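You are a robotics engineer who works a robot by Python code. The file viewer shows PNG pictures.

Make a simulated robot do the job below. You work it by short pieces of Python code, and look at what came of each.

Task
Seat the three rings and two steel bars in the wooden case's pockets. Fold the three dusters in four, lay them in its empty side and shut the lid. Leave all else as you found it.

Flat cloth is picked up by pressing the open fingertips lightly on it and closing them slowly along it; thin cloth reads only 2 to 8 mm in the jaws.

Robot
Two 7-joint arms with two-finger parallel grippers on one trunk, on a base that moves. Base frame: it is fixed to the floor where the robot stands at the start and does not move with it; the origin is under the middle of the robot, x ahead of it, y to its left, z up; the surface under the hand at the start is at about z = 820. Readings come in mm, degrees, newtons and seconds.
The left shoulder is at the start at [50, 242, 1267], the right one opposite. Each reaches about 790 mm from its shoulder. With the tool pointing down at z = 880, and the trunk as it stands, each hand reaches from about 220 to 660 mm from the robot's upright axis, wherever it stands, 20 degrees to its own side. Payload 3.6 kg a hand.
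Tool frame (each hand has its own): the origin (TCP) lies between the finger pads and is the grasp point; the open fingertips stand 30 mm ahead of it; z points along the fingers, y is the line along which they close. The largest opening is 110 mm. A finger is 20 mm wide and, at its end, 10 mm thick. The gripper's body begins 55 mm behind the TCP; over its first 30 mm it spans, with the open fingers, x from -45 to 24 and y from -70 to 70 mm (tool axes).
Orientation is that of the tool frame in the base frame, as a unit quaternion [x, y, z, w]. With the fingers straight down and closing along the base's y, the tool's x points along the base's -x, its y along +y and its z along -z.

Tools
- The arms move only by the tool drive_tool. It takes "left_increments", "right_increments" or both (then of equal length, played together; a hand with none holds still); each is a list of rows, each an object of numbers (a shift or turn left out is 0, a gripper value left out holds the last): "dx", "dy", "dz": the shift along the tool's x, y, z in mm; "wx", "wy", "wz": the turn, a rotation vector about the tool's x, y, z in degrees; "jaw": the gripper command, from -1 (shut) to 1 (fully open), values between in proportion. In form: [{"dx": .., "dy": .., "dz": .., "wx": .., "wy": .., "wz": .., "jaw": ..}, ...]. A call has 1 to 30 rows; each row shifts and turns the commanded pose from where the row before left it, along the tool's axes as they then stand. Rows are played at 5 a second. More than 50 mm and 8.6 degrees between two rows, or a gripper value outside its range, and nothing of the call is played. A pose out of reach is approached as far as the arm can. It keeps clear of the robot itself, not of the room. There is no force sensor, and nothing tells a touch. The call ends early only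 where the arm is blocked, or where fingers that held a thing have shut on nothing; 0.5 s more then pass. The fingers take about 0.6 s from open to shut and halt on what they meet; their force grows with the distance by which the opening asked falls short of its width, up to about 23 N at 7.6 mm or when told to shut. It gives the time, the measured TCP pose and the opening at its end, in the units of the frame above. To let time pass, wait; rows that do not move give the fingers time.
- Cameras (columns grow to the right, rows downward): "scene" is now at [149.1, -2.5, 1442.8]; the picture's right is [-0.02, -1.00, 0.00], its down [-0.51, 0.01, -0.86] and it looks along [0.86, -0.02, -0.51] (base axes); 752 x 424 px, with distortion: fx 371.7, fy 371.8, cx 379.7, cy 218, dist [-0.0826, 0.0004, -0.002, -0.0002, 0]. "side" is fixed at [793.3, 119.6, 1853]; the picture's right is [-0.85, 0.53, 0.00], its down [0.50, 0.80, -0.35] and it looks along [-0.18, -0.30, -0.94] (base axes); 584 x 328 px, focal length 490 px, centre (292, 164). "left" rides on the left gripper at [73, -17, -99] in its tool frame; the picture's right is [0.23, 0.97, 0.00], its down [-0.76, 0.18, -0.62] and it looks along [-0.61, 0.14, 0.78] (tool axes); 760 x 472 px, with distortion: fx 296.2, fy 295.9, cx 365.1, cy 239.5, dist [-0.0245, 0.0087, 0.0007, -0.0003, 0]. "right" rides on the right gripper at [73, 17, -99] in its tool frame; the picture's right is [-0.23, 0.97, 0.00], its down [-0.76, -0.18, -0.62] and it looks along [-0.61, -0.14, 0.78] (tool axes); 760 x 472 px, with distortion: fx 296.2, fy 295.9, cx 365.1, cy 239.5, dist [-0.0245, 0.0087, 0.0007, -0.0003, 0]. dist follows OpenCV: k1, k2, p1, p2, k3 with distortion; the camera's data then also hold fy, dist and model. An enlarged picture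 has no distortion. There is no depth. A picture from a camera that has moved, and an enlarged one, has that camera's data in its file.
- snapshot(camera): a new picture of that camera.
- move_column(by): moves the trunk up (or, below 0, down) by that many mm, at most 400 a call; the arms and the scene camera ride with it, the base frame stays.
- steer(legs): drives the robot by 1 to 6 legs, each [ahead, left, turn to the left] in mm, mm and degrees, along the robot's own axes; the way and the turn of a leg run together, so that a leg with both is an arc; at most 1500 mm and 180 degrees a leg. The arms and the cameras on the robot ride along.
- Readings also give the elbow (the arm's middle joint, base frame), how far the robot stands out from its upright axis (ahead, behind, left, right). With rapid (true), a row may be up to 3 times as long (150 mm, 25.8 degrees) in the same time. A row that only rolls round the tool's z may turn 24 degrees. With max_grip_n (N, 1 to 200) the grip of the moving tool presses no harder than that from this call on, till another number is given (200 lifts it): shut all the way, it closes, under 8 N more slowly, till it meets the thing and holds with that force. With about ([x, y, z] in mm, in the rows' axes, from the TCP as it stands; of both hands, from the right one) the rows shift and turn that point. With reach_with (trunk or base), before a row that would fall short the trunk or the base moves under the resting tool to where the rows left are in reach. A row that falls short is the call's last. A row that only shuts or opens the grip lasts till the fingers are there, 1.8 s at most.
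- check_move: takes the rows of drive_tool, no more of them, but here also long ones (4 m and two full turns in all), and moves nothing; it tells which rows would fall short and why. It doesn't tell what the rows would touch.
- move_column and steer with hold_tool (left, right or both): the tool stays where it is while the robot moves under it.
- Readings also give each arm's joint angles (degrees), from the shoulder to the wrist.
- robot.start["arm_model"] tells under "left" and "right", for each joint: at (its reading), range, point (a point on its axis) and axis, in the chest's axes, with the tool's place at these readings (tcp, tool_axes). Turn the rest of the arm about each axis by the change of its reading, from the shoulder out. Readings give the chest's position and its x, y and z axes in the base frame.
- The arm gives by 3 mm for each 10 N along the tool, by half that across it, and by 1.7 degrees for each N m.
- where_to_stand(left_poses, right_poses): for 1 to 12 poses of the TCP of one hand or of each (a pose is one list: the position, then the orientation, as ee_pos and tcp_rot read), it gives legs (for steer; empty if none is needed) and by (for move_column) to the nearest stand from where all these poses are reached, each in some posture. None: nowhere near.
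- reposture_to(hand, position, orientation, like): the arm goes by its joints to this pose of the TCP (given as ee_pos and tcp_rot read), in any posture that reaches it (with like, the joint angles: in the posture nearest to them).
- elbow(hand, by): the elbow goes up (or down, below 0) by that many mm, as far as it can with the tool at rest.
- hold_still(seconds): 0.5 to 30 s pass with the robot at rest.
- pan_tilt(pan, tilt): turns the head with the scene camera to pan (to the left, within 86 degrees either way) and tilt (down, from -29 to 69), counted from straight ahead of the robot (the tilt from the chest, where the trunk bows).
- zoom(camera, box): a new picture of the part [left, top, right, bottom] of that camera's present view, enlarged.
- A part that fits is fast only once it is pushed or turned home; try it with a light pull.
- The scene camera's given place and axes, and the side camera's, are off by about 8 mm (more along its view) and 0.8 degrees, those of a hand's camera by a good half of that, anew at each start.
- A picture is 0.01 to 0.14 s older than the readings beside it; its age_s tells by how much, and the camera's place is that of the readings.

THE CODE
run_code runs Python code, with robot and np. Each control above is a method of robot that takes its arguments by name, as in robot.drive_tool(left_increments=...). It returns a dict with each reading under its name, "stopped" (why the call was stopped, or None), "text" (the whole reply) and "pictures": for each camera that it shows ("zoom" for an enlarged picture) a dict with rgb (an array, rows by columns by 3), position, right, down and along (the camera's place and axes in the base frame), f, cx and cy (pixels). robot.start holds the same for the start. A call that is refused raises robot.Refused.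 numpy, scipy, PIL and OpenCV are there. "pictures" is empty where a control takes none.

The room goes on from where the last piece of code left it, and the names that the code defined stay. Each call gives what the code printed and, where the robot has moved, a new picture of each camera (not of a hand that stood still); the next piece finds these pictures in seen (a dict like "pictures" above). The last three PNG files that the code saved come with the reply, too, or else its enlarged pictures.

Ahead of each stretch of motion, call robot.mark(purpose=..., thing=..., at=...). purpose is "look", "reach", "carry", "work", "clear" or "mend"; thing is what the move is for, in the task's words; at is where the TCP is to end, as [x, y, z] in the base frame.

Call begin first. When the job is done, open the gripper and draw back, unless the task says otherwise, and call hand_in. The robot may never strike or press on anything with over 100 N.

Request:
begin()

```text
The code runs in /workdir/runs/start0.
clock: 0.0
left_ee_pos: [486.9, 172.0, 1141.7]
left_tcp_rot: [-0.002, 1.0, 0.004, 0.001]
left_gripper_width: 109.9
left_joint angles: [103.0, 36.3, -89.4, 95.6, 135.8, -116.7, 98.8]
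left_elbow: [316.0, 403.0, 1305.1]
right_ee_pos: [364.4, -183.5, 1173.3]
right_tcp_rot: [-0.003, 1.0, -0.002, -0.003]
right_gripper_width: 109.9
right_joint angles: [105.5, 47.9, -82.6, 123.8, -117.5, 122.6, -145.2]
right_elbow: [276.1, -454.1, 1312.9]
trunk travel left (down, up): [-382.0, 381.0]
robot x, y, heading: [-0.2, 1.3, 0.3]
stands out: [540.0, 270.0, 470.0, 520.0]
chest position: [30.9, -0.0, 1268.5]
chest axes: [[0.9964, 0.0, -0.0846], [0.0, 1.0, 0.0], [0.0846, 0.0, 0.9964]]
head pan, tilt: [-1.4, 30.4]
at 0 s; pictures: scene, right, left, side
```

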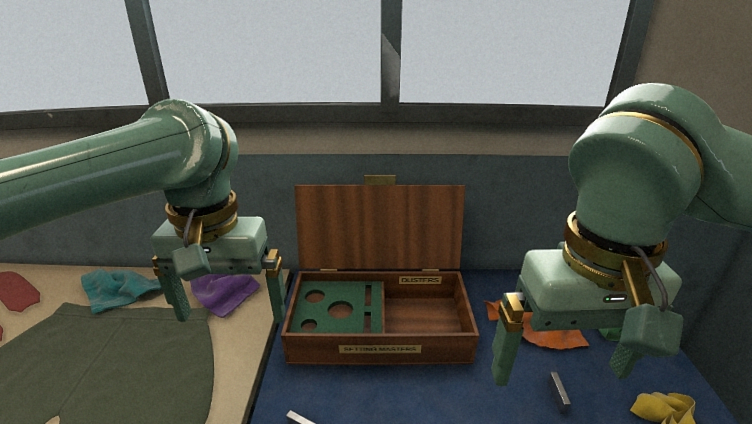

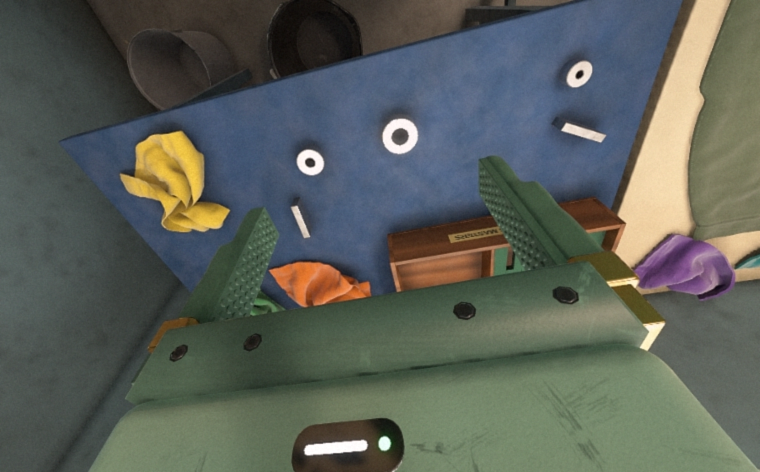

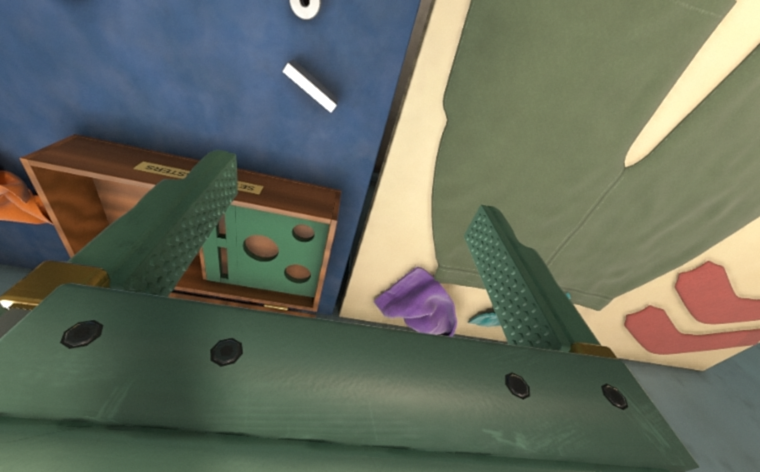

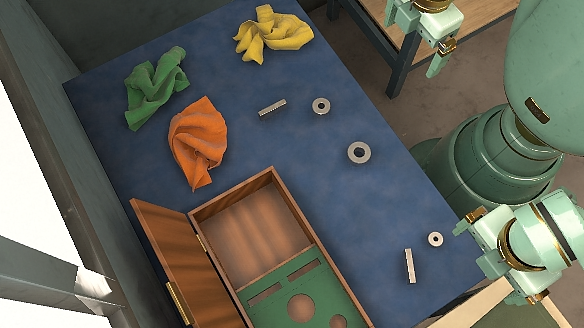

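```python
import numpy as np, cv2
from PIL import Image
print(robot.start.keys())
for k,v in robot.start['pictures'].items():
    print(k,{a:(b if a!='rgb' else b.shape) for a,b in v.items()})
print(robot.start['arm_model'])
z1=robot.zoom(camera='side',box=[100,0,340,200])
z2=robot.zoom(camera='side',box=[160,160,400,328])
z3=robot.zoom(camera='scene',box=[270,160,500,380])
print({a:(b if a!='rgb' else b.shape) for a,b in z1['pictures']['zoom'].items()})
```

```text
dict_keys(['stopped', 'text', 'clock', 'left_ee_pos', 'left_tcp_rot', 'left_gripper_width', 'left_joint angles', 'left_elbow', 'right_ee_pos', 'right_tcp_rot', 'right_gripper_width', 'right_joint angles', 'right_elbow', 'trunk travel left (down, up)', 'robot x, y, heading', 'stands out', 'chest position', 'chest axes', 'head pan, tilt', 'pictures', 'arm_model'])
scene {'position': array([ 149.1,   -2.5, 1442.8]), 'right': array([-0.0248, -0.9997,  0.    ]), 'down': array([-0.5061,  0.0126, -0.8624]), 'along': array([ 0.8621, -0.0214, -0.5063]), 'f': 371.7, 'cx': 379.7, 'cy': 218.0, 'fy': 371.8, 'dist': array([-0.0826,  0.0004, -0.002 , -0.0002,  0.    ]), 'model': 'radial', 'age_s': 0.032, 'rgb': (424, 752, 3)}
right {'position': array([ 292. , -165.4, 1272.2]), 'right': array([ 0.222 ,  0.9751, -0.0049]), 'down': array([ 0.7666, -0.1714,  0.6189]), 'along': array([ 0.6026, -0.1411, -0.7855]), 'f': 296.2, 'cx': 365.1, 'cy': 239.5, 'fy': 295.9, 'dist': array([-0.0245,  0.0087,  0.0007, -0.0003,  0.    ]), 'model': 'radial', 'age_s': 0.021, 'rgb': (472, 760, 3)}
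left {'position': array([ 413.3,  152.2, 1241.4]), 'right': array([-0.2293,  0.9734,  0.0066]), 'down': array([0.7605, 0.1748, 0.6253]), 'along': array([ 0.6075,  0.1485, -0.7804]), 'f': 296.2, 'cx': 365.1, 'cy': 239.5, 'fy': 295.9, 'dist': array([-0.0245,  0.0087,  0.0007, -0.0003,  0.    ]), 'model': 'radial', 'age_s': 0.026, 'rgb': (472, 760, 3)}
side {'position': array([ 793.3,  119.6, 1853. ]), 'right': array([-0.8482,  0.5296,  0.    ]), 'down': array([ 0.4965,  0.7952, -0.3479]), 'along': array([-0.1843, -0.2951, -0.9375]), 'f': 490.5, 'cx': 292.0, 'cy': 164.0, 'age_s': 0.123, 'rgb': (328, 584, 3)}
{'left': {'at': [102.95, 36.33, -89.45, 95.62, 135.82, -116.7, 98.83], 'range': [[-66.0, 170.0], [-23.0, 147.0], [-147.0, 147.0], [2.0, 144.0], [-164.0, 164.0], [-164.0, 164.0], [-172.0, 172.0]], 'point': [[19.3, 173.7, 0.2], [19.3, 241.7, 0.2], [92.8, 297.2, 17.2], [281.0, 403.1, 60.8], [351.1, 338.8, 77.9], [448.2, 170.4, 102.2], [452.9, 170.8, 47.4]], 'axis': [[0.0, -1.0, 0.0], [-0.2246, 0.0, 0.9744], [-0.785, -0.5925, -0.1809], [0.2302, -0.0078, -0.9731], [-0.4955, 0.8597, -0.1241], [-0.8962, 0.1267, 0.4252], [-0.0864, -0.0069, 0.9962]], 'slides': [False, False, False, False, False, False, False], 'tcp': [464.6, 171.7, -87.1], 'tool_axes': [[-0.9963, -0.0032, -0.0864], [-0.0038, 1.0, 0.0066], [0.0864, 0.0069, -0.9962]]}, 'right': {'at': [105.49, 47.86, -82.57, 123.84, -117.54, 122.64, -145.21], 'range': [[-66.0, 170.0], [-23.0, 147.0], [-147.0, 147.0], [2.0, 144.0], [-164.0, 164.0], [-164.0, 164.0], [-172.0, 172.0]], 'point': [[19.3, -173.7, 0.2], [19.3, -241.7, 0.2], [79.9, -311.1, 17.0], [240.7, -453.6, 65.6], [285.7, -371.8, 90.6], [324.8, -182.7, 123.2], [329.2, -182.9, 68.4]], 'axis': [[0.0, -1.0, 0.0], [0.2675, 0.0, -0.9636], [0.6465, -0.7415, 0.1795], [-0.3577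, -0.0868, 0.9298], [0.1997, 0.9655, 0.1669], [-0.4573, 0.7061, -0.5407], [0.079, -0.0038, -0.9969]], 'slides': [False, False, False, False, False, False, False], 'tcp': [339.8, -183.4, -66.2], 'tool_axes': [[-0.9969, -0.0063, -0.079], [-0.006, 1.0, -0.0043], [0.079, -0.0038, -0.9969]]}}
{'position': array([ 793.3,  119.6, 1853. ]), 'right': array([-0.8482,  0.5296,  0.    ]), 'down': array([ 0.4965,  0.7952, -0.3479]), 'along': array([-0.1843, -0.2951, -0.9375]), 'f': 804.5, 'cx': 410.1, 'cy': 269.0, 'age_s': 0.123, 'rgb': (328, 584, 3)}
at 0 s; pictures: 002_zoom.png, 003_zoom.png, 004_zoom.png
```

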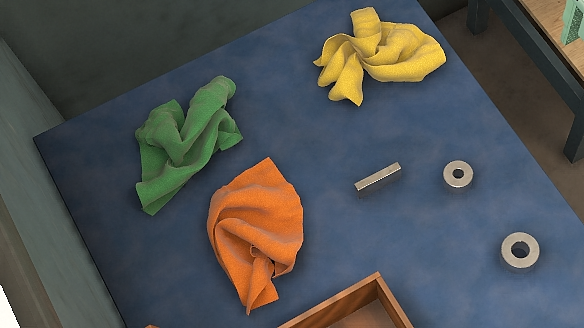

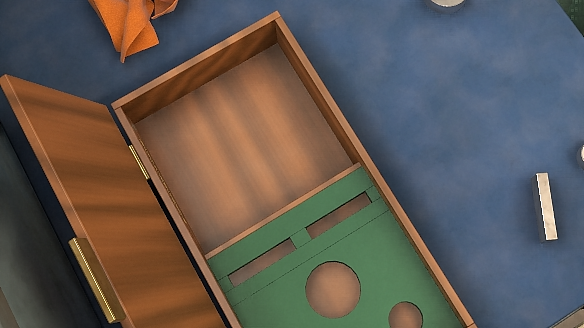

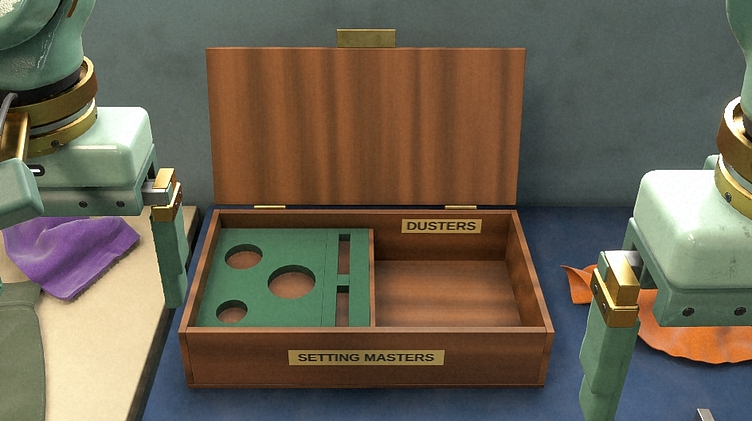

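```python
from scipy.spatial.transform import Rotation as Rot
def ray(p,u,v):
    fx=p['f']; fy=p.get('fy',fx)
    if 'dist' in p and p['dist'] is not None:
        K=np.array([[fx,0,p['cx']],[0,fy,p['cy']],[0,0,1.]])
        x,y=cv2.undistortPointsIter(np.array([[[u,v]]],float),K,np.array(p['dist'],float),None,None,(3,50,1e-9))[0,0]
    else:
        x=(u-p['cx'])/fx; y=(v-p['cy'])/fy
    d=x*np.array(p['right'])+y*np.array(p['down'])+np.array(p['along'])
    return np.array(p['position'],float),d/np.linalg.norm(d)
def hit(p,u,v,z):
    o,d=ray(p,u,v); return o+d*(z-o[2])/d[2]
def proj(p,X):
    X=np.atleast_2d(np.array(X,float))-np.array(p['position'])
    c=np.stack([X@p['right'],X@p['down'],X@p['along']],1)
    x=c[:,0]/c[:,2]; y=c[:,1]/c[:,2]
    if 'dist' in p and p['dist'] is not None:
        k1,k2,p1,p2,k3=p['dist']; r2=x*x+y*y
        s=1+k1*r2+k2*r2**2+k3*r2**3
        x,y=x*s+2*p1*x*y+p2*(r2+2*x*x), y*s+p1*(r2+2*y*y)+2*p2*x*y
    return np.stack([x*p['f']+p['cx'],y*p.get('fy',p['f'])+p['cy']],1)
def tri(obs):
    A=np.zeros((3,3));b=np.zeros(3);R=[]
    for p,u,v in obs:
        o,d=ray(p,u,v);M=np.eye(3)-np.outer(d,d);A+=M;b+=M@o;R.append((o,M))
    X=np.linalg.solve(A,b)
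    return X,[round(float(np.linalg.norm(M@(X-o))),1) for o,M in R]
def save(img,name,s=1):
    im=Image.fromarray(img)
    if s!=1: im=im.resize((int(im.width*s),int(im.height*s)),Image.LANCZOS)
    im.save(name)
np.set_printoptions(precision=1,suppress=True)
P0=robot.start['pictures']
def Z(cam,box):
    return robot.zoom(camera=cam,box=box)['pictures']['zoom']
za=Z('side',[245,85,385,175])
zb=Z('side',[385,220,475,295])
zc=Z('right',[260,90,440,250])
S=P0['side'];R_=P0['right'];L_=P0['left'];C=P0['scene']
print('ringA',tri([(S,321,105),(R_,310,162)]))
print('ringB',tri([(S,359,152),(R_,400,136)]))
print('ringC',tri([(S,435.5,239),(R_,579,74),(L_,305,5)]))
print('corner',tri([(S,62,84),(S,62,84.01)]) if 0 else hit(S,62,84,820), hit(R_,60,141,820))
```

```text
ringA (array([ 458.3, -292.1,  832.9]), [2.2, 2.2])
ringB (array([ 449.9, -148.7,  829.8]), [1.6, 1.6])
ringC (array([424. ,  95.8, 828.2]), [4.6, 3.8, 6.2])
corner [ 948.6 -669.9  820. ] [ 342.2 -669.5  820. ]
at 0 s; pictures: 005_zoom.png, 006_zoom.png, 007_zoom.png
```

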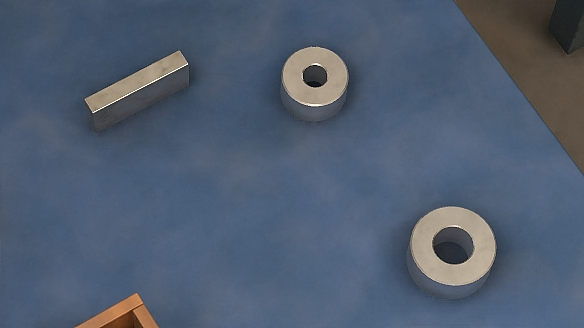

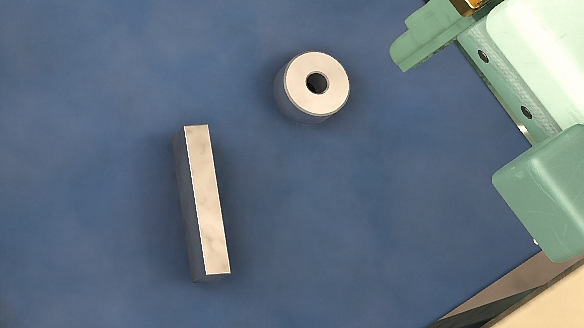

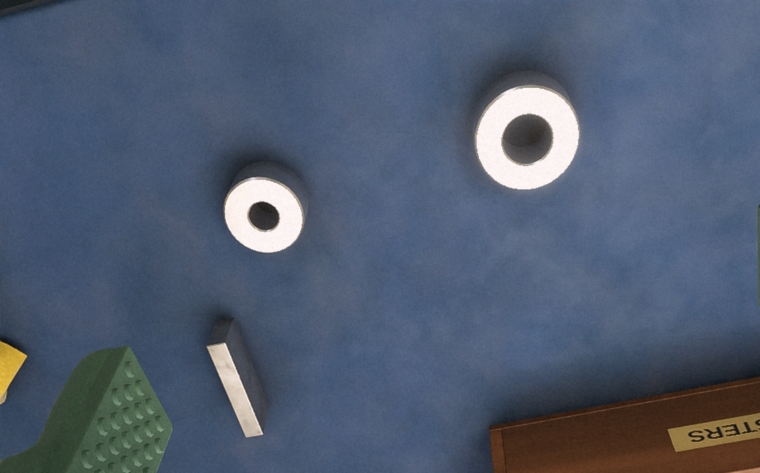

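```python
robot.mark(purpose='look',thing='rings, bars, dusters and the case')
r=robot.pan_tilt(pan=-10,tilt=52)
print(r['text'])
```

```text
clock: 1.2
left_ee_pos: [486.9, 172.0, 1141.7]
left_tcp_rot: [-0.002, 1.0, 0.004, 0.001]
left_gripper_width: 109.9
left_joint angles: [103.0, 36.3, -89.4, 95.6, 135.8, -116.7, 98.8]
left_elbow: [316.0, 403.0, 1305.1]
right_ee_pos: [364.4, -183.5, 1173.3]
right_tcp_rot: [-0.003, 1.0, -0.002, -0.003]
right_gripper_width: 109.9
right_joint angles: [105.5, 47.9, -82.6, 123.8, -117.5, 122.6, -145.2]
right_elbow: [276.1, -454.1, 1312.9]
trunk travel left (down, up): [-382.0, 381.0]
robot x, y, heading: [-0.2, 1.3, 0.3]
stands out: [540.0, 270.0, 470.0, 520.0]
chest position: [30.9, -0.0, 1268.5]
chest axes: [[0.9964, 0.0, -0.0846], [0.0, 1.0, 0.0], [0.0846, 0.0, 0.9964]]
head pan, tilt: [-10.1, 52.0]
at 1 s; pictures: scene, side
```

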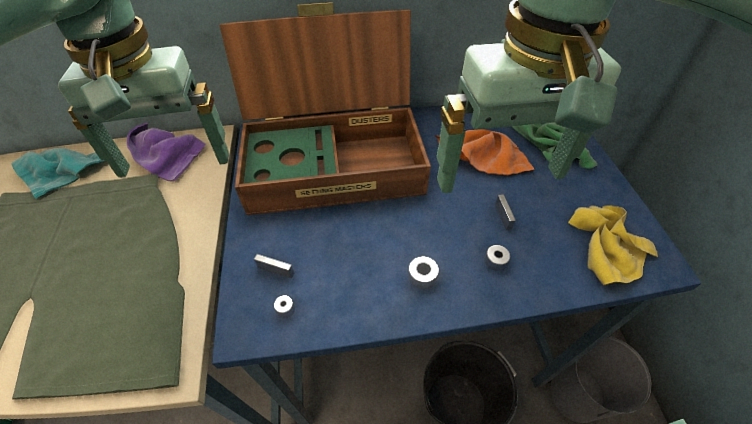

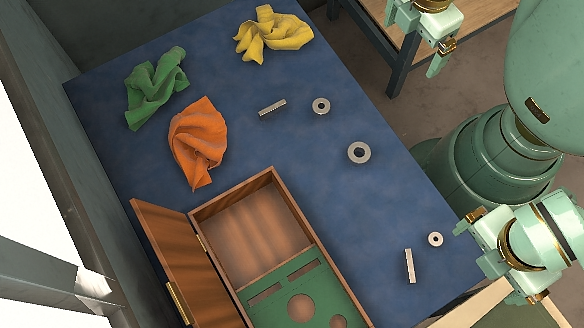

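```python
C1=seen['scene']
cz=Z('scene',[230,100,440,220])
sz=Z('side',[170,155,400,328])
lz=Z('left',[170,160,360,330])
save(cz['rgb'],'a.png',1.6);save(sz['rgb'],'b.png',2);save(lz['rgb'],'c.png',1.6)
```

```text
at 1 s; pictures: a.png, b.png, c.png
```

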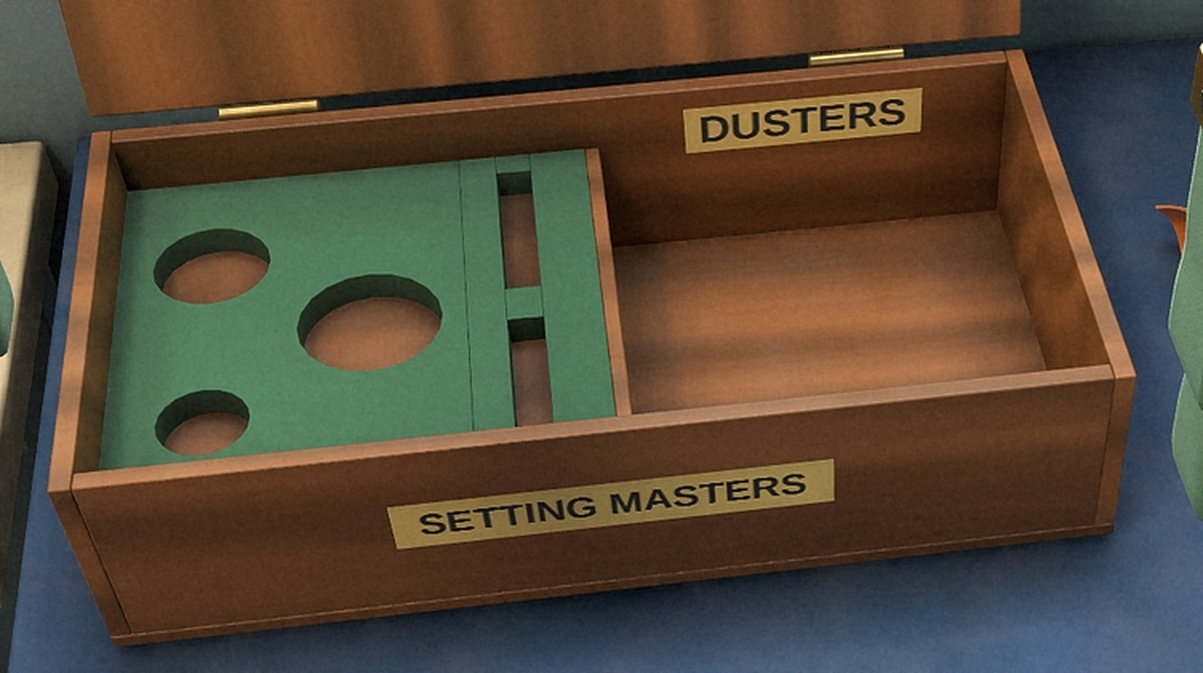

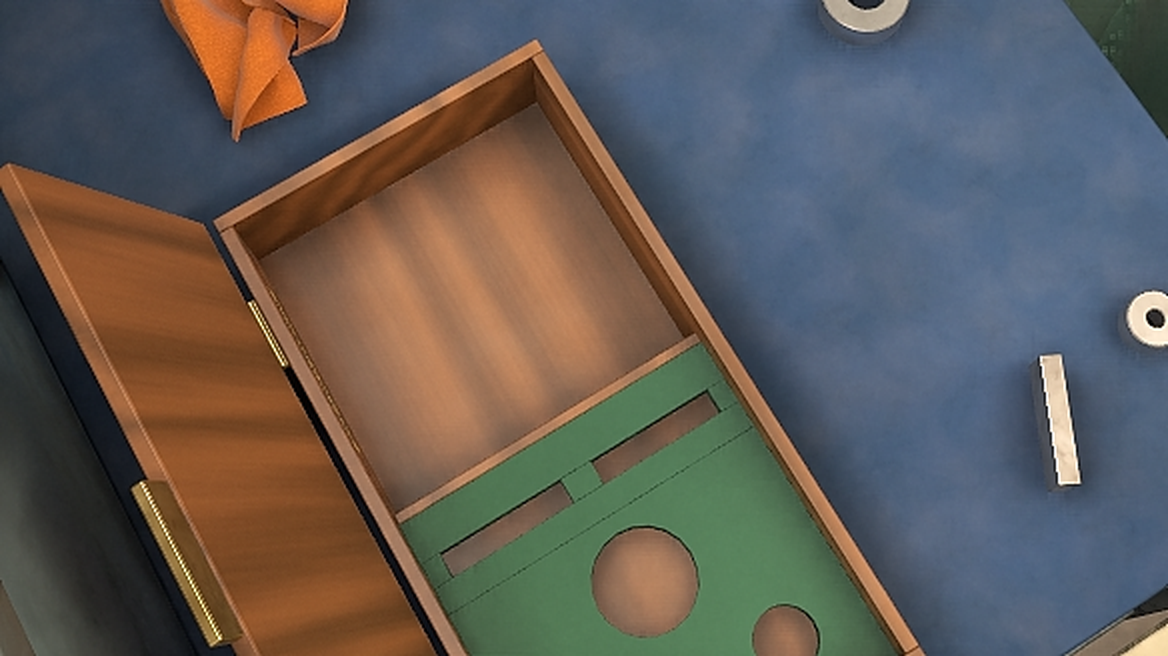

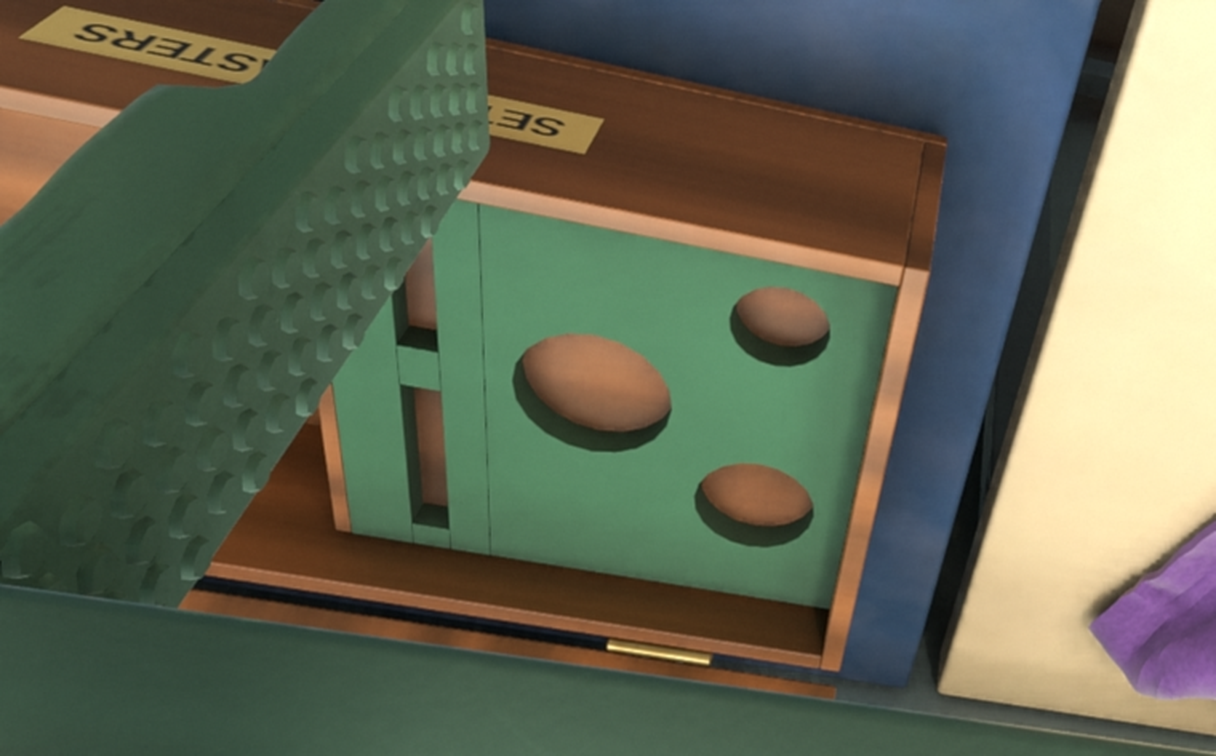

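```python
cz2=Z('scene',[235,235,335,330])
cz3=Z('scene',[390,180,540,300])
lz2=Z('left',[250,0,370,125])
save(cz2['rgb'],'a.png',1.5);save(cz3['rgb'],'b.png',1.5);save(lz2['rgb'],'c.png',1.5)
```

```text
at 1 s; pictures: a.png, b.png, c.png
```

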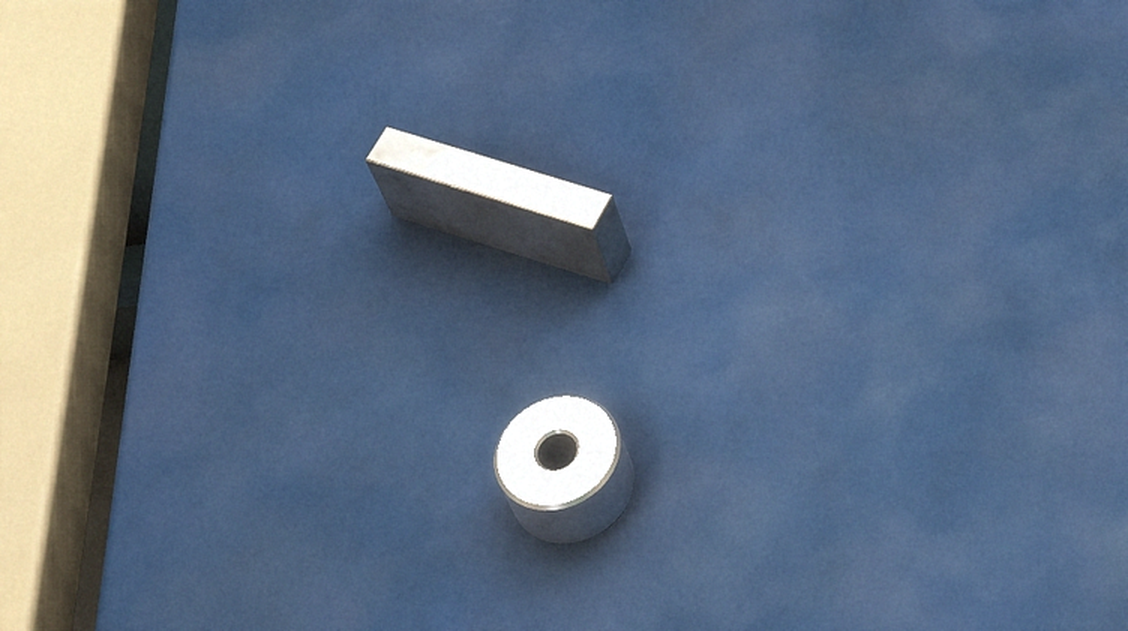

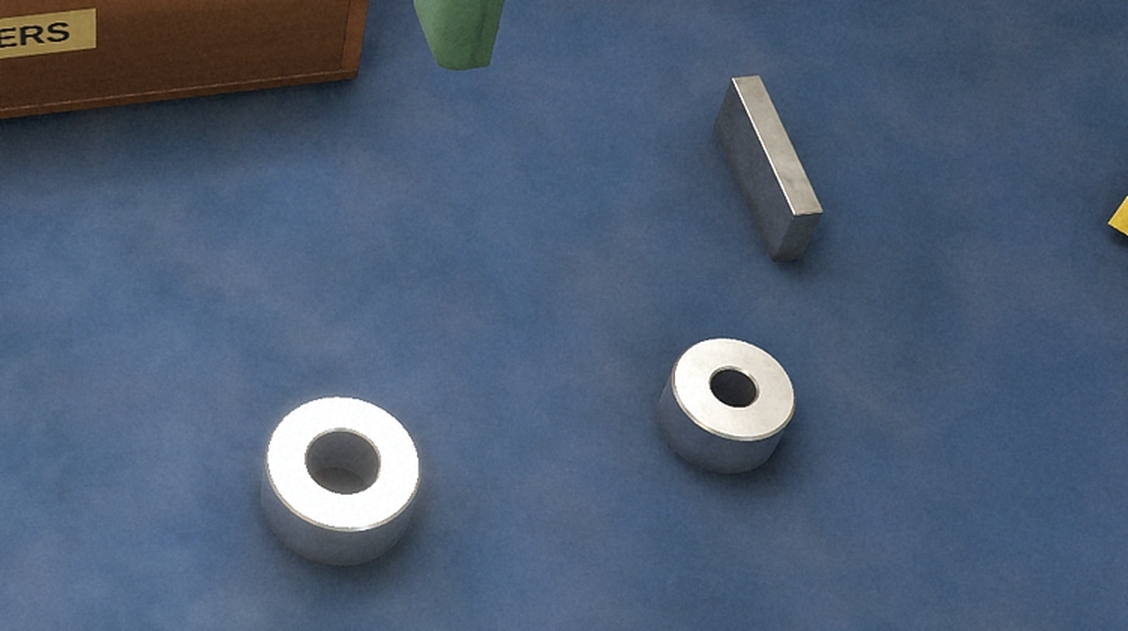

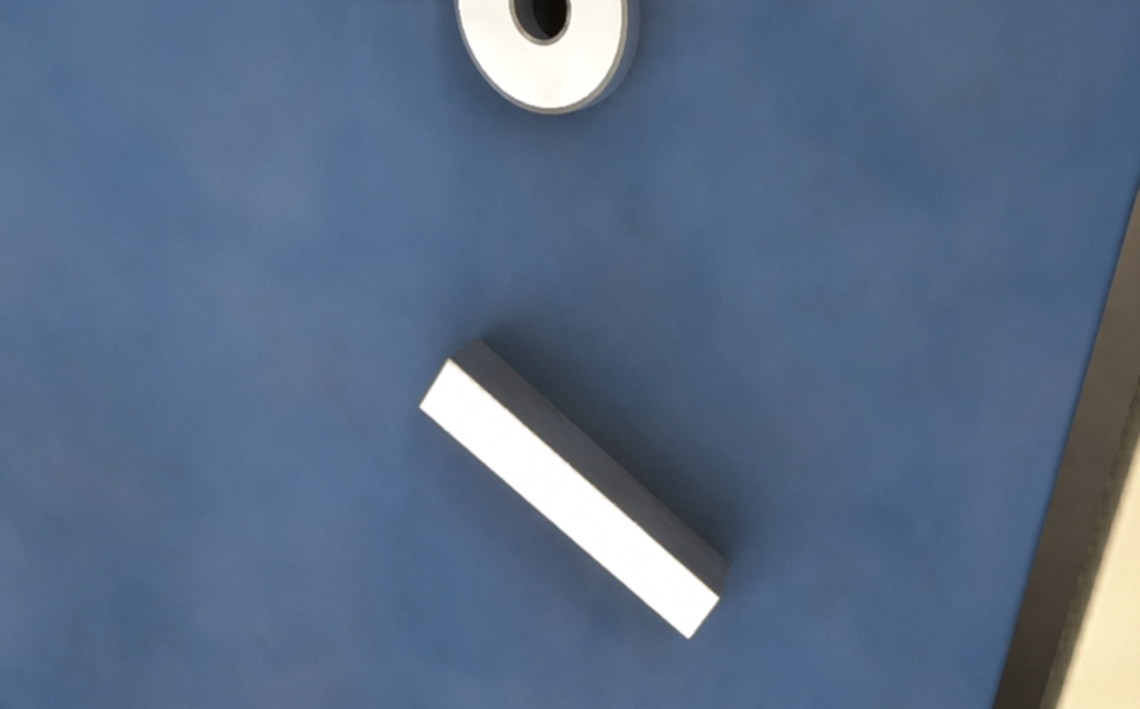

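```python
rz2=Z('right',[530,40,650,160])
rz3=Z('right',[370,180,640,300])
save(rz2['rgb'],'a.png',1.5);save(rz3['rgb'],'b.png',1.5);save(zc['rgb'],'c.png',1.5)
```

```text
at 1 s; pictures: a.png, b.png, c.png
```

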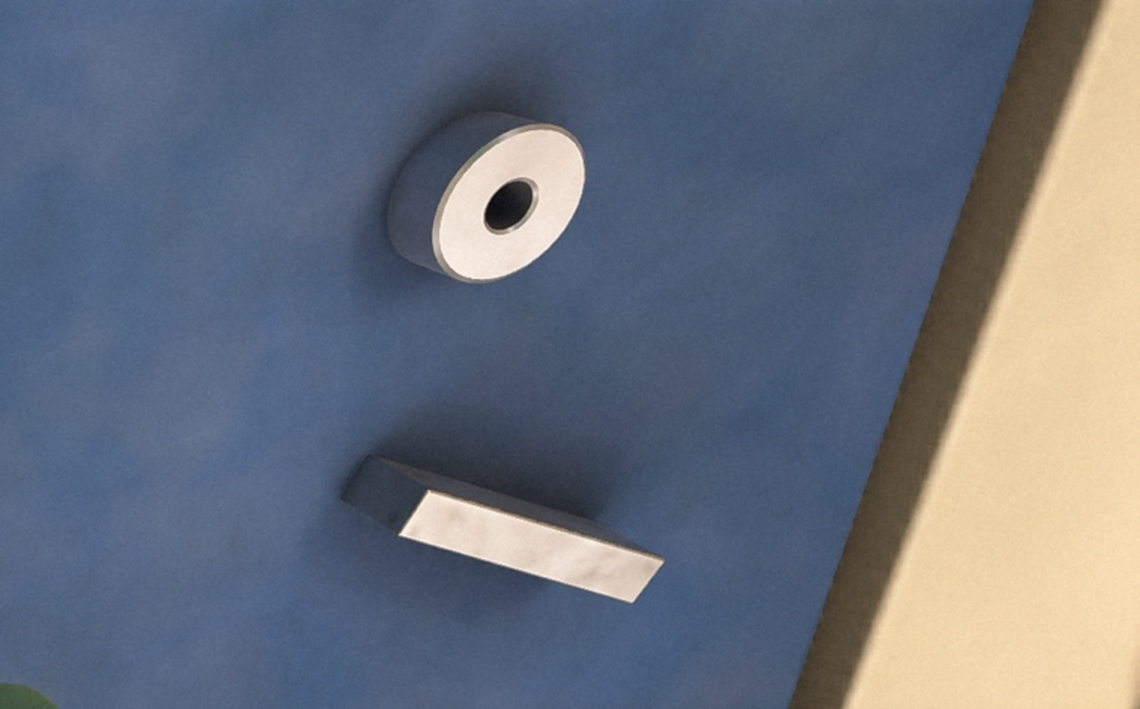

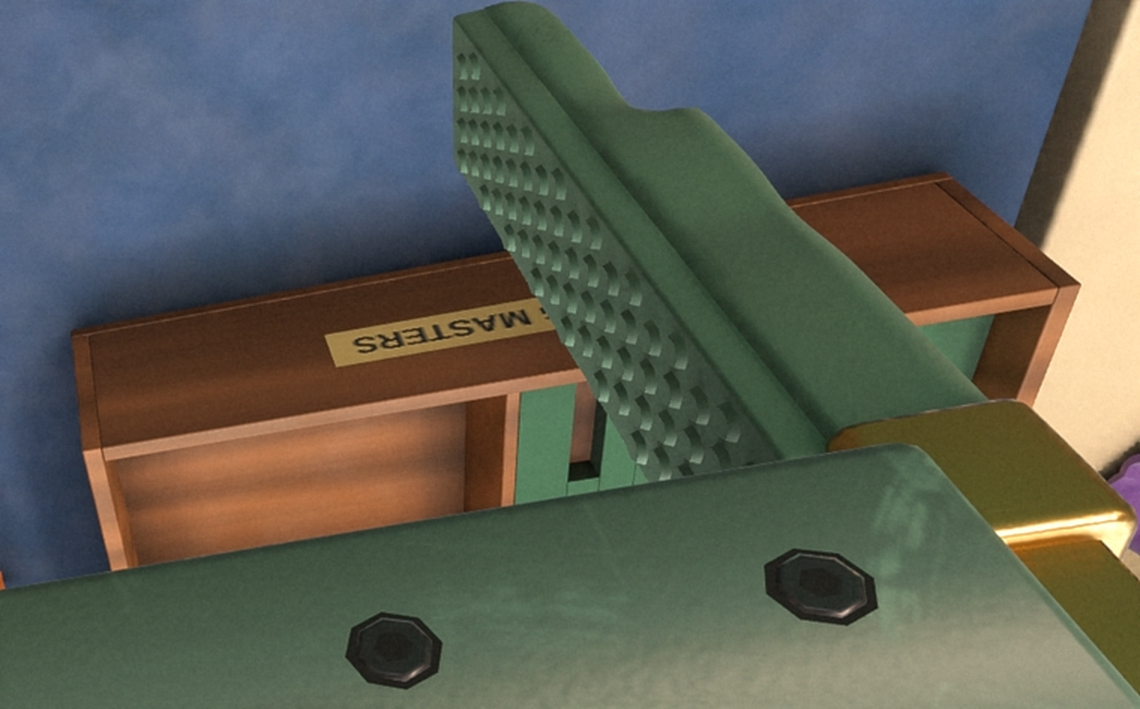

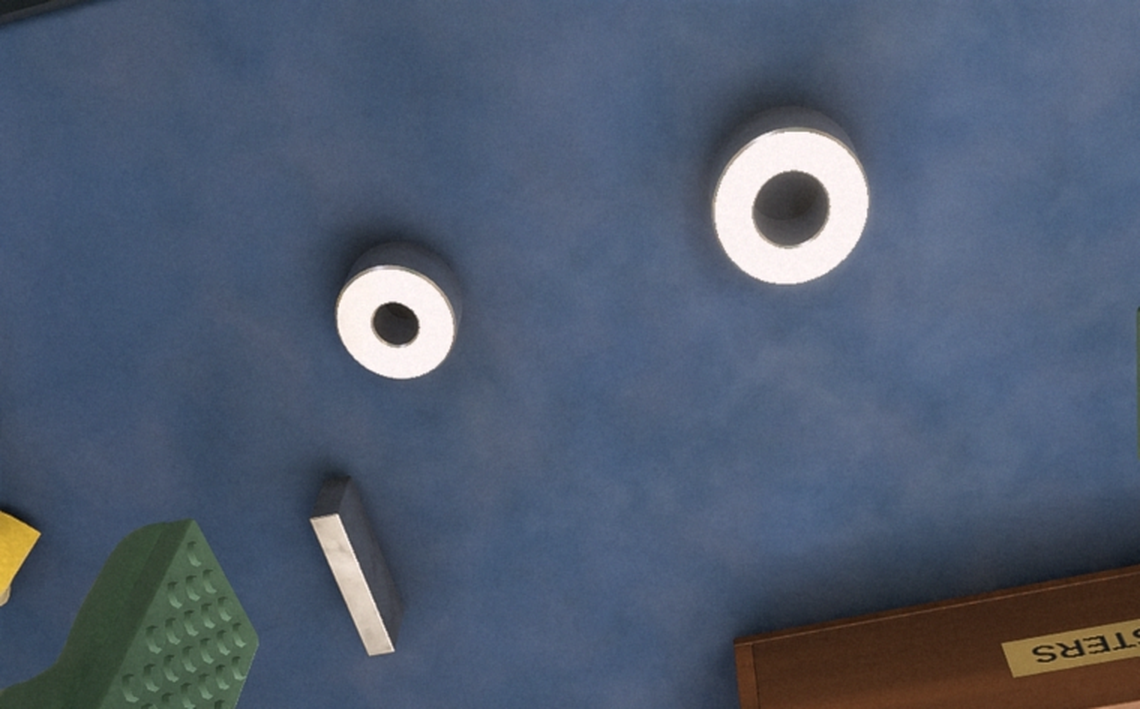

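```python
from scipy.optimize import least_squares
OBS=[]
def add(cam,p,s,d,grp=None):
    meta={k:v for k,v in p.items() if k!='rgb'}
    for n,(u,v) in d.items(): OBS.append((cam,meta,n,(u+.5)/s-.5,(v+.5)/s-.5,grp))
add('scene',cz,1.6,dict(rFL=(48,491),rFR=(1136,376),rBR=(1024,50),rBL=(93,132),bFL=(114,645),bFR=(1113,531),pB=(369.5,322.5),pA=(212,266),pC=(202,423),
  sfBL=(497,173),sfBR=(530,171),sfFL=(505,289),sfFR=(540,287),snBL=(508,319),snBR=(544,317),flBR=(997,210)))
add('side',sz,2,dict(rFR=(537,40),rBR=(214,222),pB=(645.5,581),pC=(786,638),sfBR=(441,555),sfBL=(452,577),sfFR=(562,481),sfFL=(573,501),snBR=(592,462),snBL=(603,484),snFR=(708,390),snFL=(719,412),flBR=(261,260),flFR=(537,102)))
add('left',lz,1.6,dict(rFL=(929,270),rBL=(840,670),bFL=(947,138),pB=(592.5,392.5),pC=(780,326),pA=(754,504),sfFR=(400,385),sfFL=(441,391),sfBR=(412,524),sfBL=(449,529),snBR=(397,345),snBL=(438,351)))
add('scene',cz2,1.5,dict(LA=(366,161),LB=(387,127),LC=(612,195),LD=(593,229),LDb=(611,282),gC=(556.5,451)))
add('left',lz2,1.5,dict(LD=(449,359),LC=(419,407),LB=(689,638),LA=(719,599),LDb=(480,338)))
add('right',rz2,1.5,dict(LD=(428,490),LC=(399,536),LB=(632,603),LA=(664,560),LDb=(370,455),gC=(511,206)))
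add('side',zb,1,dict(LC=(184,126),LD=(208,125),LA=(230,273),LB=(206,275),gC=(317,83)))
add('scene',cz3,1.5,dict(RB=(732,79),RC=(759,76),RD=(823,211),RA=(794,214),RAb=(773,260),gB=(343,461),gA=(734,387)))
add('right',zc,1.5,dict(RD=(310,518),RA=(338,514),RB=(395,652),RC=(369,656),RAb=(350,476),gA=(395.5,324),gB=(791,209)))
add('side',za,1,dict(RC=(85,98),RB=(93,112),RD=(180,51),RA=(188,65),gA=(315,75.5),gB=(453,245)))
add('right',rz3,1.5,dict(rFR=(84,451),rFL=(1081,284),bFR=(72,331),bFL=(947,173)))
CAMS=['scene','side','left','right']
OFF={c:np.zeros(6) for c in CAMS}
def corr(p,off):
    B=np.stack([p['right'],p['down'],p['along']],1)
    U,_,Vt=np.linalg.svd(B);B=U@Vt
    B2=B@Rot.from_rotvec(np.radians(off[3:])).as_matrix()
    q=dict(p);q['position']=np.array(p['position'])+B@off[:3]
    q['right'],q['down'],q['along']=B2.T
    return q
SAMEZ=[['rFL','rFR','rBR','rBL'],['bFL','bFR','LDb','RAb'],['pA','pB','pC','sfBL','sfBR','sfFL','sfFR','snBL','snBR','snFL','snFR'],['flBR','flFR'],['LA','LB','LC','LD'],['RA','RB','RC','RD']]
PT={}
def BA(verbose=True):
    names=sorted({o[2] for o in OBS})
    grps=sorted({o[5] for o in OBS if o[5]})
    X0=[]
    for n in names:
        ob=[(o[1],o[3],o[4]) for o in OBS if o[2]==n]
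        X0.append(PT[n] if n in PT else (tri(ob)[0] if len(ob)>1 else hit(*ob[0],840)))
    x0=np.concatenate([np.concatenate([OFF[c] for c in CAMS]),np.ravel(X0),np.zeros(6*len(grps))])
    idx={n:i for i,n in enumerate(names)}
    n3=3*len(names)
    def f(x):
        off={c:x[6*i:6*i+6] for i,c in enumerate(CAMS)}
        X=x[24:24+n3].reshape(-1,3);G=x[24+n3:].reshape(-1,6);r=[];cache={}
        for cam,p,n,u,v,g in OBS:
            if id(p) not in cache: cache[id(p)]=corr(p,off[cam]+(G[grps.index(g)] if g else 0))
            r+=list((proj(cache[id(p)],X[idx[n]])[0]-[u,v])/1.0)
        for c in CAMS:
            s=[5,5,8,.5,.5,.5] if c in('scene','side') else [3,3,3,.3,.3,.3]
            r+=list(off[c]/s)
        for g in G: r+=list(g/[1,1,1,.12,.12,.12])
        for g in SAMEZ:
            z=np.array([X[idx[n],2] for n in g if n in idx]); r+=list((z-z.mean())/0.3)
        return np.array(r)
    s=least_squares(f,x0,loss='soft_l1')
    for i,c in enumerate(CAMS): OFF[c]=s.x[6*i:6*i+6]
    for n in names: PT[n]=s.x[24:24+n3].reshape(-1,3)[idx[n]]
    res=s.fun[:2*len(OBS)].reshape(-1,2)
    if verbose:
        print('rms',np.sqrt((res**2).mean()))
        for o,e in zip(OBS,res):
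            if np.linalg.norm(e)>2: print('  ',o[0],o[2],e)
        for c in CAMS: print(c,np.round(OFF[c],2).tolist())
        for g,v in zip(grps,s.x[24+n3:].reshape(-1,6)): print(g,np.round(v,2).tolist())
        for n in names: print(n,PT[n])
BA()
```

```text
rms 0.3817427912338039
scene [1.88, -1.46, 2.62, 0.69, -0.23, -0.54]
side [1.78, -0.3, -1.38, 0.41, -0.05, -0.2]
left [0.33, -4.56, 8.12, 0.2, 0.05, 0.06]
right [0.19, 3.93, -5.13, -0.04, -0.11, 0.84]
LA [514.  143.8 851.6]
LB [523.8 138.6 851.7]
LC [491.8  78.1 851.8]
LD [481.9  83.3 851.7]
LDb [481.6  83.8 823.7]
RA [ 522.5 -337.7  850.8]
RAb [ 521.5 -337.2  823.8]
RB [ 590.6 -339.9  850.9]
RC [ 590.1 -350.9  850.9]
RD [ 521.8 -348.8  850.9]
bFL [643.4 172.  823.9]
bFR [ 638.8 -203.7  823.8]
flBR [ 826.  -197.7  831.1]
flFR [ 645.7 -196.3  831.1]
gA [ 456.9 -291.1  845.2]
gB [ 449.1 -149.2  847.2]
gC [423.2  94.7 844. ]
pA [779.6 126.3 883. ]
pB [737.1  66.5 882.9]
pC [692.8 127.2 883. ]
rBL [840.4 169.  906.2]
rBR [ 834.4 -206.2  906.2]
rFL [642.9 170.9 906.3]
rFR [ 638.  -203.4  906.2]
sfBL [819.   14.  882.9]
sfBR [818.6   0.8 883. ]
sfFL [748.   14.9 882.9]
sfFR [747.7   1.6 883. ]
snBL [730.2  14.9 882.9]
snBR [729.8   1.7 882.9]
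snFL [660.2  15.  882.9]
snFR [658.8   2.4 882.9]
at 1 s; pictures: none, as the robot has not moved
```

```python
def cc(cam,p): return corr(p,OFF[cam])
def H(cam,p,s,u,v,z): return hit(cc(cam,p),(u+.5)/s-.5,(v+.5)/s-.5,z)
def dist(a,b): return float(np.linalg.norm(np.array(a)-np.array(b)))
print('pB',dist(H('scene',cz,1.6,297,326,883),H('scene',cz,1.6,442,319,883)),dist(H('side',sz,2,592,581,883),H('side',sz,2,699,581,883)))
print('pA',dist(H('scene',cz,1.6,153,271,883),H('scene',cz,1.6,271,261,883)))
print('pC',dist(H('scene',cz,1.6,154,428,883),H('scene',cz,1.6,250,418,883)))
print('gB',dist(H('side',za,1,409,245,847),H('side',za,1,496,245,847)))
print('gA',dist(H('side',za,1,281,76,845),H('side',za,1,349,76,845)))
print('gC',dist(H('side',zb,1,284,83,844),H('side',zb,1,351,83,844)))
for z in (865,868,870,872): print(z,proj(cc('scene',cz),[819,14,z])*1.6)
# lid
lidL=tri([(cc('scene',C),296,186),(cc('scene',C1),222,24)]);print(lidL)
print('lidR',tri([(cc('scene',C),465,185),(cc('scene',C1),411,11),(cc('side',S),133,199)]))
print('table',[H('scene',C1,1,u,v,823) for u,v in [(214,362),(700,284),(235,124)]],H('side',S,1,62,84,823))
for z in (0,250,300): print('bucket',z,H('scene',C1,1,470,385,z),H('right',R_,1,314,32,z))
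print('bk',tri([(cc('scene',C1),471,390),(cc('right',R_),314,32)]))
q=[0,1,0,0]
for kw in [dict(left_poses=[[783,8,915]+q,[423,95,865]+q,[780,126,915]+q]),dict(right_poses=[[783,8,915]+q,[457,-291,865]+q,[780,126,915]+q]),
  dict(left_poses=[[783,8,915]+q,[423,95,865]+q,[693,126,915]+q],right_poses=[[737,66,915]+q,[457,-291,865]+q,[780,126,915]+q,[556,-344,870]+q])]:
    print(robot.where_to_stand(**kw)['text'])
```

```text
pB 54.37127234388285 53.77120668225655
pA 44.98071526115229
pC 34.069083518731745
gB 52.919903349840844
gA 42.99840393879077
gC 31.90767869475432
865 [[502.6 208.3]]
868 [[501.7 202.5]]
870 [[501.  198.6]]
872 [[500.4 194.7]]
(array([ 892.2,  163.3, 1101.3]), [0.9, 0.9])
lidR (array([ 889. , -206.3, 1101.1]), [3.1, 2.9, 1.2])
table [array([348.8, 209.6, 823. ]), array([ 334.8, -665.9,  823. ]), array([957.7, 220.6, 823. ])] [ 946.3 -676.3  823. ]
bucket 0 [ 420.7 -401.5    0. ] [ 313.2 -354.     0. ]
bucket 250 [ 369.5 -333.1  250. ] [ 309.1 -317.   250. ]
bucket 300 [ 359.3 -319.4  300. ] [ 308.2 -309.7  300. ]
bk (array([ 309.7, -279.3,  465. ]), [7.3, 7.3])
legs: [[75.0, 75.0, 0.0], [0.0, 0.0, -60.0]]
by: 0.0
legs: [[75.0, 75.0, 0.0], [0.0, 0.0, 60.0]]
by: -100.0
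legs: None
by: None
at 1 s; pictures: scene, side
```

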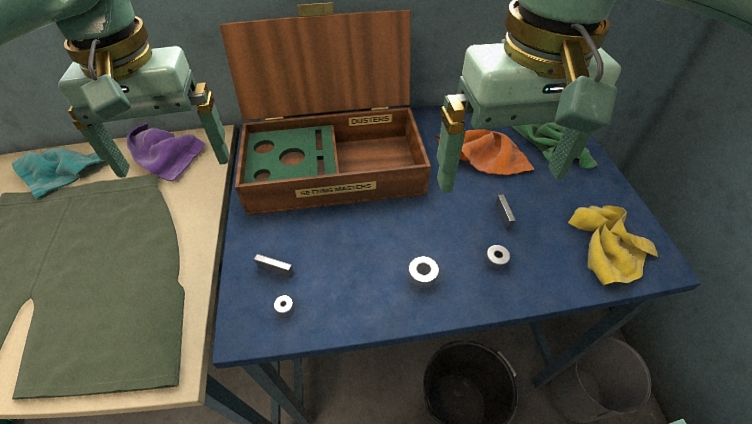

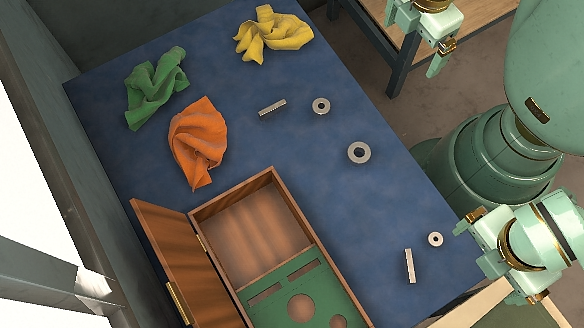

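```python
from scipy.spatial.transform import Slerp
ST=dict(robot.start)
def upd(r):
    for k,v in r.items():
        if k not in('pictures','text','stopped'): ST[k]=v
    return r
def pose(h): return np.array(ST[h+'_ee_pos'],float),Rot.from_quat(ST[h+'_tcp_rot'])
DOWN=Rot.from_quat([0,1,0,0])
def ori(yaw=0,pitch=0,roll=0):
    # yaw about base z; pitch>0: fingers point forward (along the yawed x); roll>0: fingers point to the left
    return Rot.from_euler('z',yaw,degrees=True)*Rot.from_euler('y',-pitch,degrees=True)*Rot.from_euler('x',roll,degrees=True)*DOWN
def row(p0,R0,p1,R1):
    d=R0.inv().apply(np.array(p1)-p0); w=np.degrees((R0.inv()*R1).as_rotvec())
    return dict(dx=float(d[0]),dy=float(d[1]),dz=float(d[2]),wx=float(w[0]),wy=float(w[1]),wz=float(w[2]))
def chk(h,wps):
    p,R=pose(h);rows=[]
    for p1,R1 in wps:
        rows.append(row(p,R,p1,R1));p,R=np.array(p1,float),R1
    r=robot.check_move(**{h+'_increments':rows});return r['text']
for h,p,o in [('left',[693,127,915],ori()),('left',[783,8,915],ori()),('left',[780,127,915],ori()),('left',[783,8,915],ori(0,25)),('right',[737,66,915],ori()),('right',[783,8,915],ori(0,25)),('right',[780,127,915],ori(0,25)),('right',[800,-480,860],ori(0,20))]:
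    print(h,p,chk(h,[(p,o)]),'\n')
z=Z('scene',[180,270,700,424]); save(z['rgb'],'a.png',1.6)
z=Z('right',[100,0,560,130]); save(z['rgb'],'b.png',1.6)
z=Z('side',[380,60,584,260]); save(z['rgb'],'c.png',1.6)
```

```text
left [693, 127, 915] left hand would fall short: row 1 (row 1: the arm is stretched; short by 85.0 mm and 0.0 degrees; the last pose is in reach with the trunk moved by -300.0 mm; with reach_with the robot looks for a place from which the rows are in reach) 

left [783, 8, 915] left hand would fall short: row 1 (row 1: the arm is stretched; short by 208.0 mm and 0.0 degrees; no clear posture reaches the last pose from here; it does with the base 200.0 mm ahead and 0.0 to the left and the trunk moved by -150.0; with reach_with the robot looks for a place from which the rows are in reach) 

left [780, 127, 915] left hand would fall short: row 1 (row 1: the arm is stretched; short by 174.0 mm and 0.0 degrees; no clear posture reaches the last pose from here; it does with the base 100.0 mm ahead and 0.0 to the left and the trunk moved by -300.0; with reach_with the robot looks for a place from which the rows are in reach) 

left [783, 8, 915] left hand would fall short: row 1 (row 1: the arm is stretched; short by 150.0 mm and 9.0 degrees; the last pose is in reach with the trunk moved by -300.0 mm; with reach_with the robot looks for a place from which the rows are in reach) 

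right [737, 66, 915] right hand would fall short: row 1 (row 1: joint 7 at its end (1 is at the shoulder); short by 188.0 mm and 0.0 degrees; no clear posture reaches the last pose from here; it does with the base 200.0 mm ahead and 0.0 to the left and the trunk moved by -150.0; with reach_with the robot looks for a place from which the rows are in reach) 

right [783, 8, 915] right hand would fall short: row 1 (row 1: joint 7 at its end (1 is at the shoulder); short by 142.0 mm and 7.0 degrees; the last pose is in reach with the trunk moved by -350.0 mm; with reach_with the robot looks for a place from which the rows are in reach) 

right [780, 127, 915] right hand would fall short: row 1 (row 1: the arm is stretched; short by 196.0 mm and 8.0 degrees; no clear posture reaches the last pose from here; it does with the base 141.0 mm ahead and 141.0 to the left and the trunk moved by -150.0; with reach_with the robot looks for a place from which the rows are in reach) 

right [800, -480, 860] right hand would fall short: row 1 (row 1: joint 7 at its end (1 is at the shoulder); short by 286.0 mm and 9.0 degrees; no clear posture reaches the last pose from here; it does with the base 100.0 mm ahead and 0.0 to the left and the trunk moved by -300.0; with reach_with the robot looks for a place from which the rows are in reach)
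at 1 s; pictures: scene, side, a.png, b.png, c.png
```

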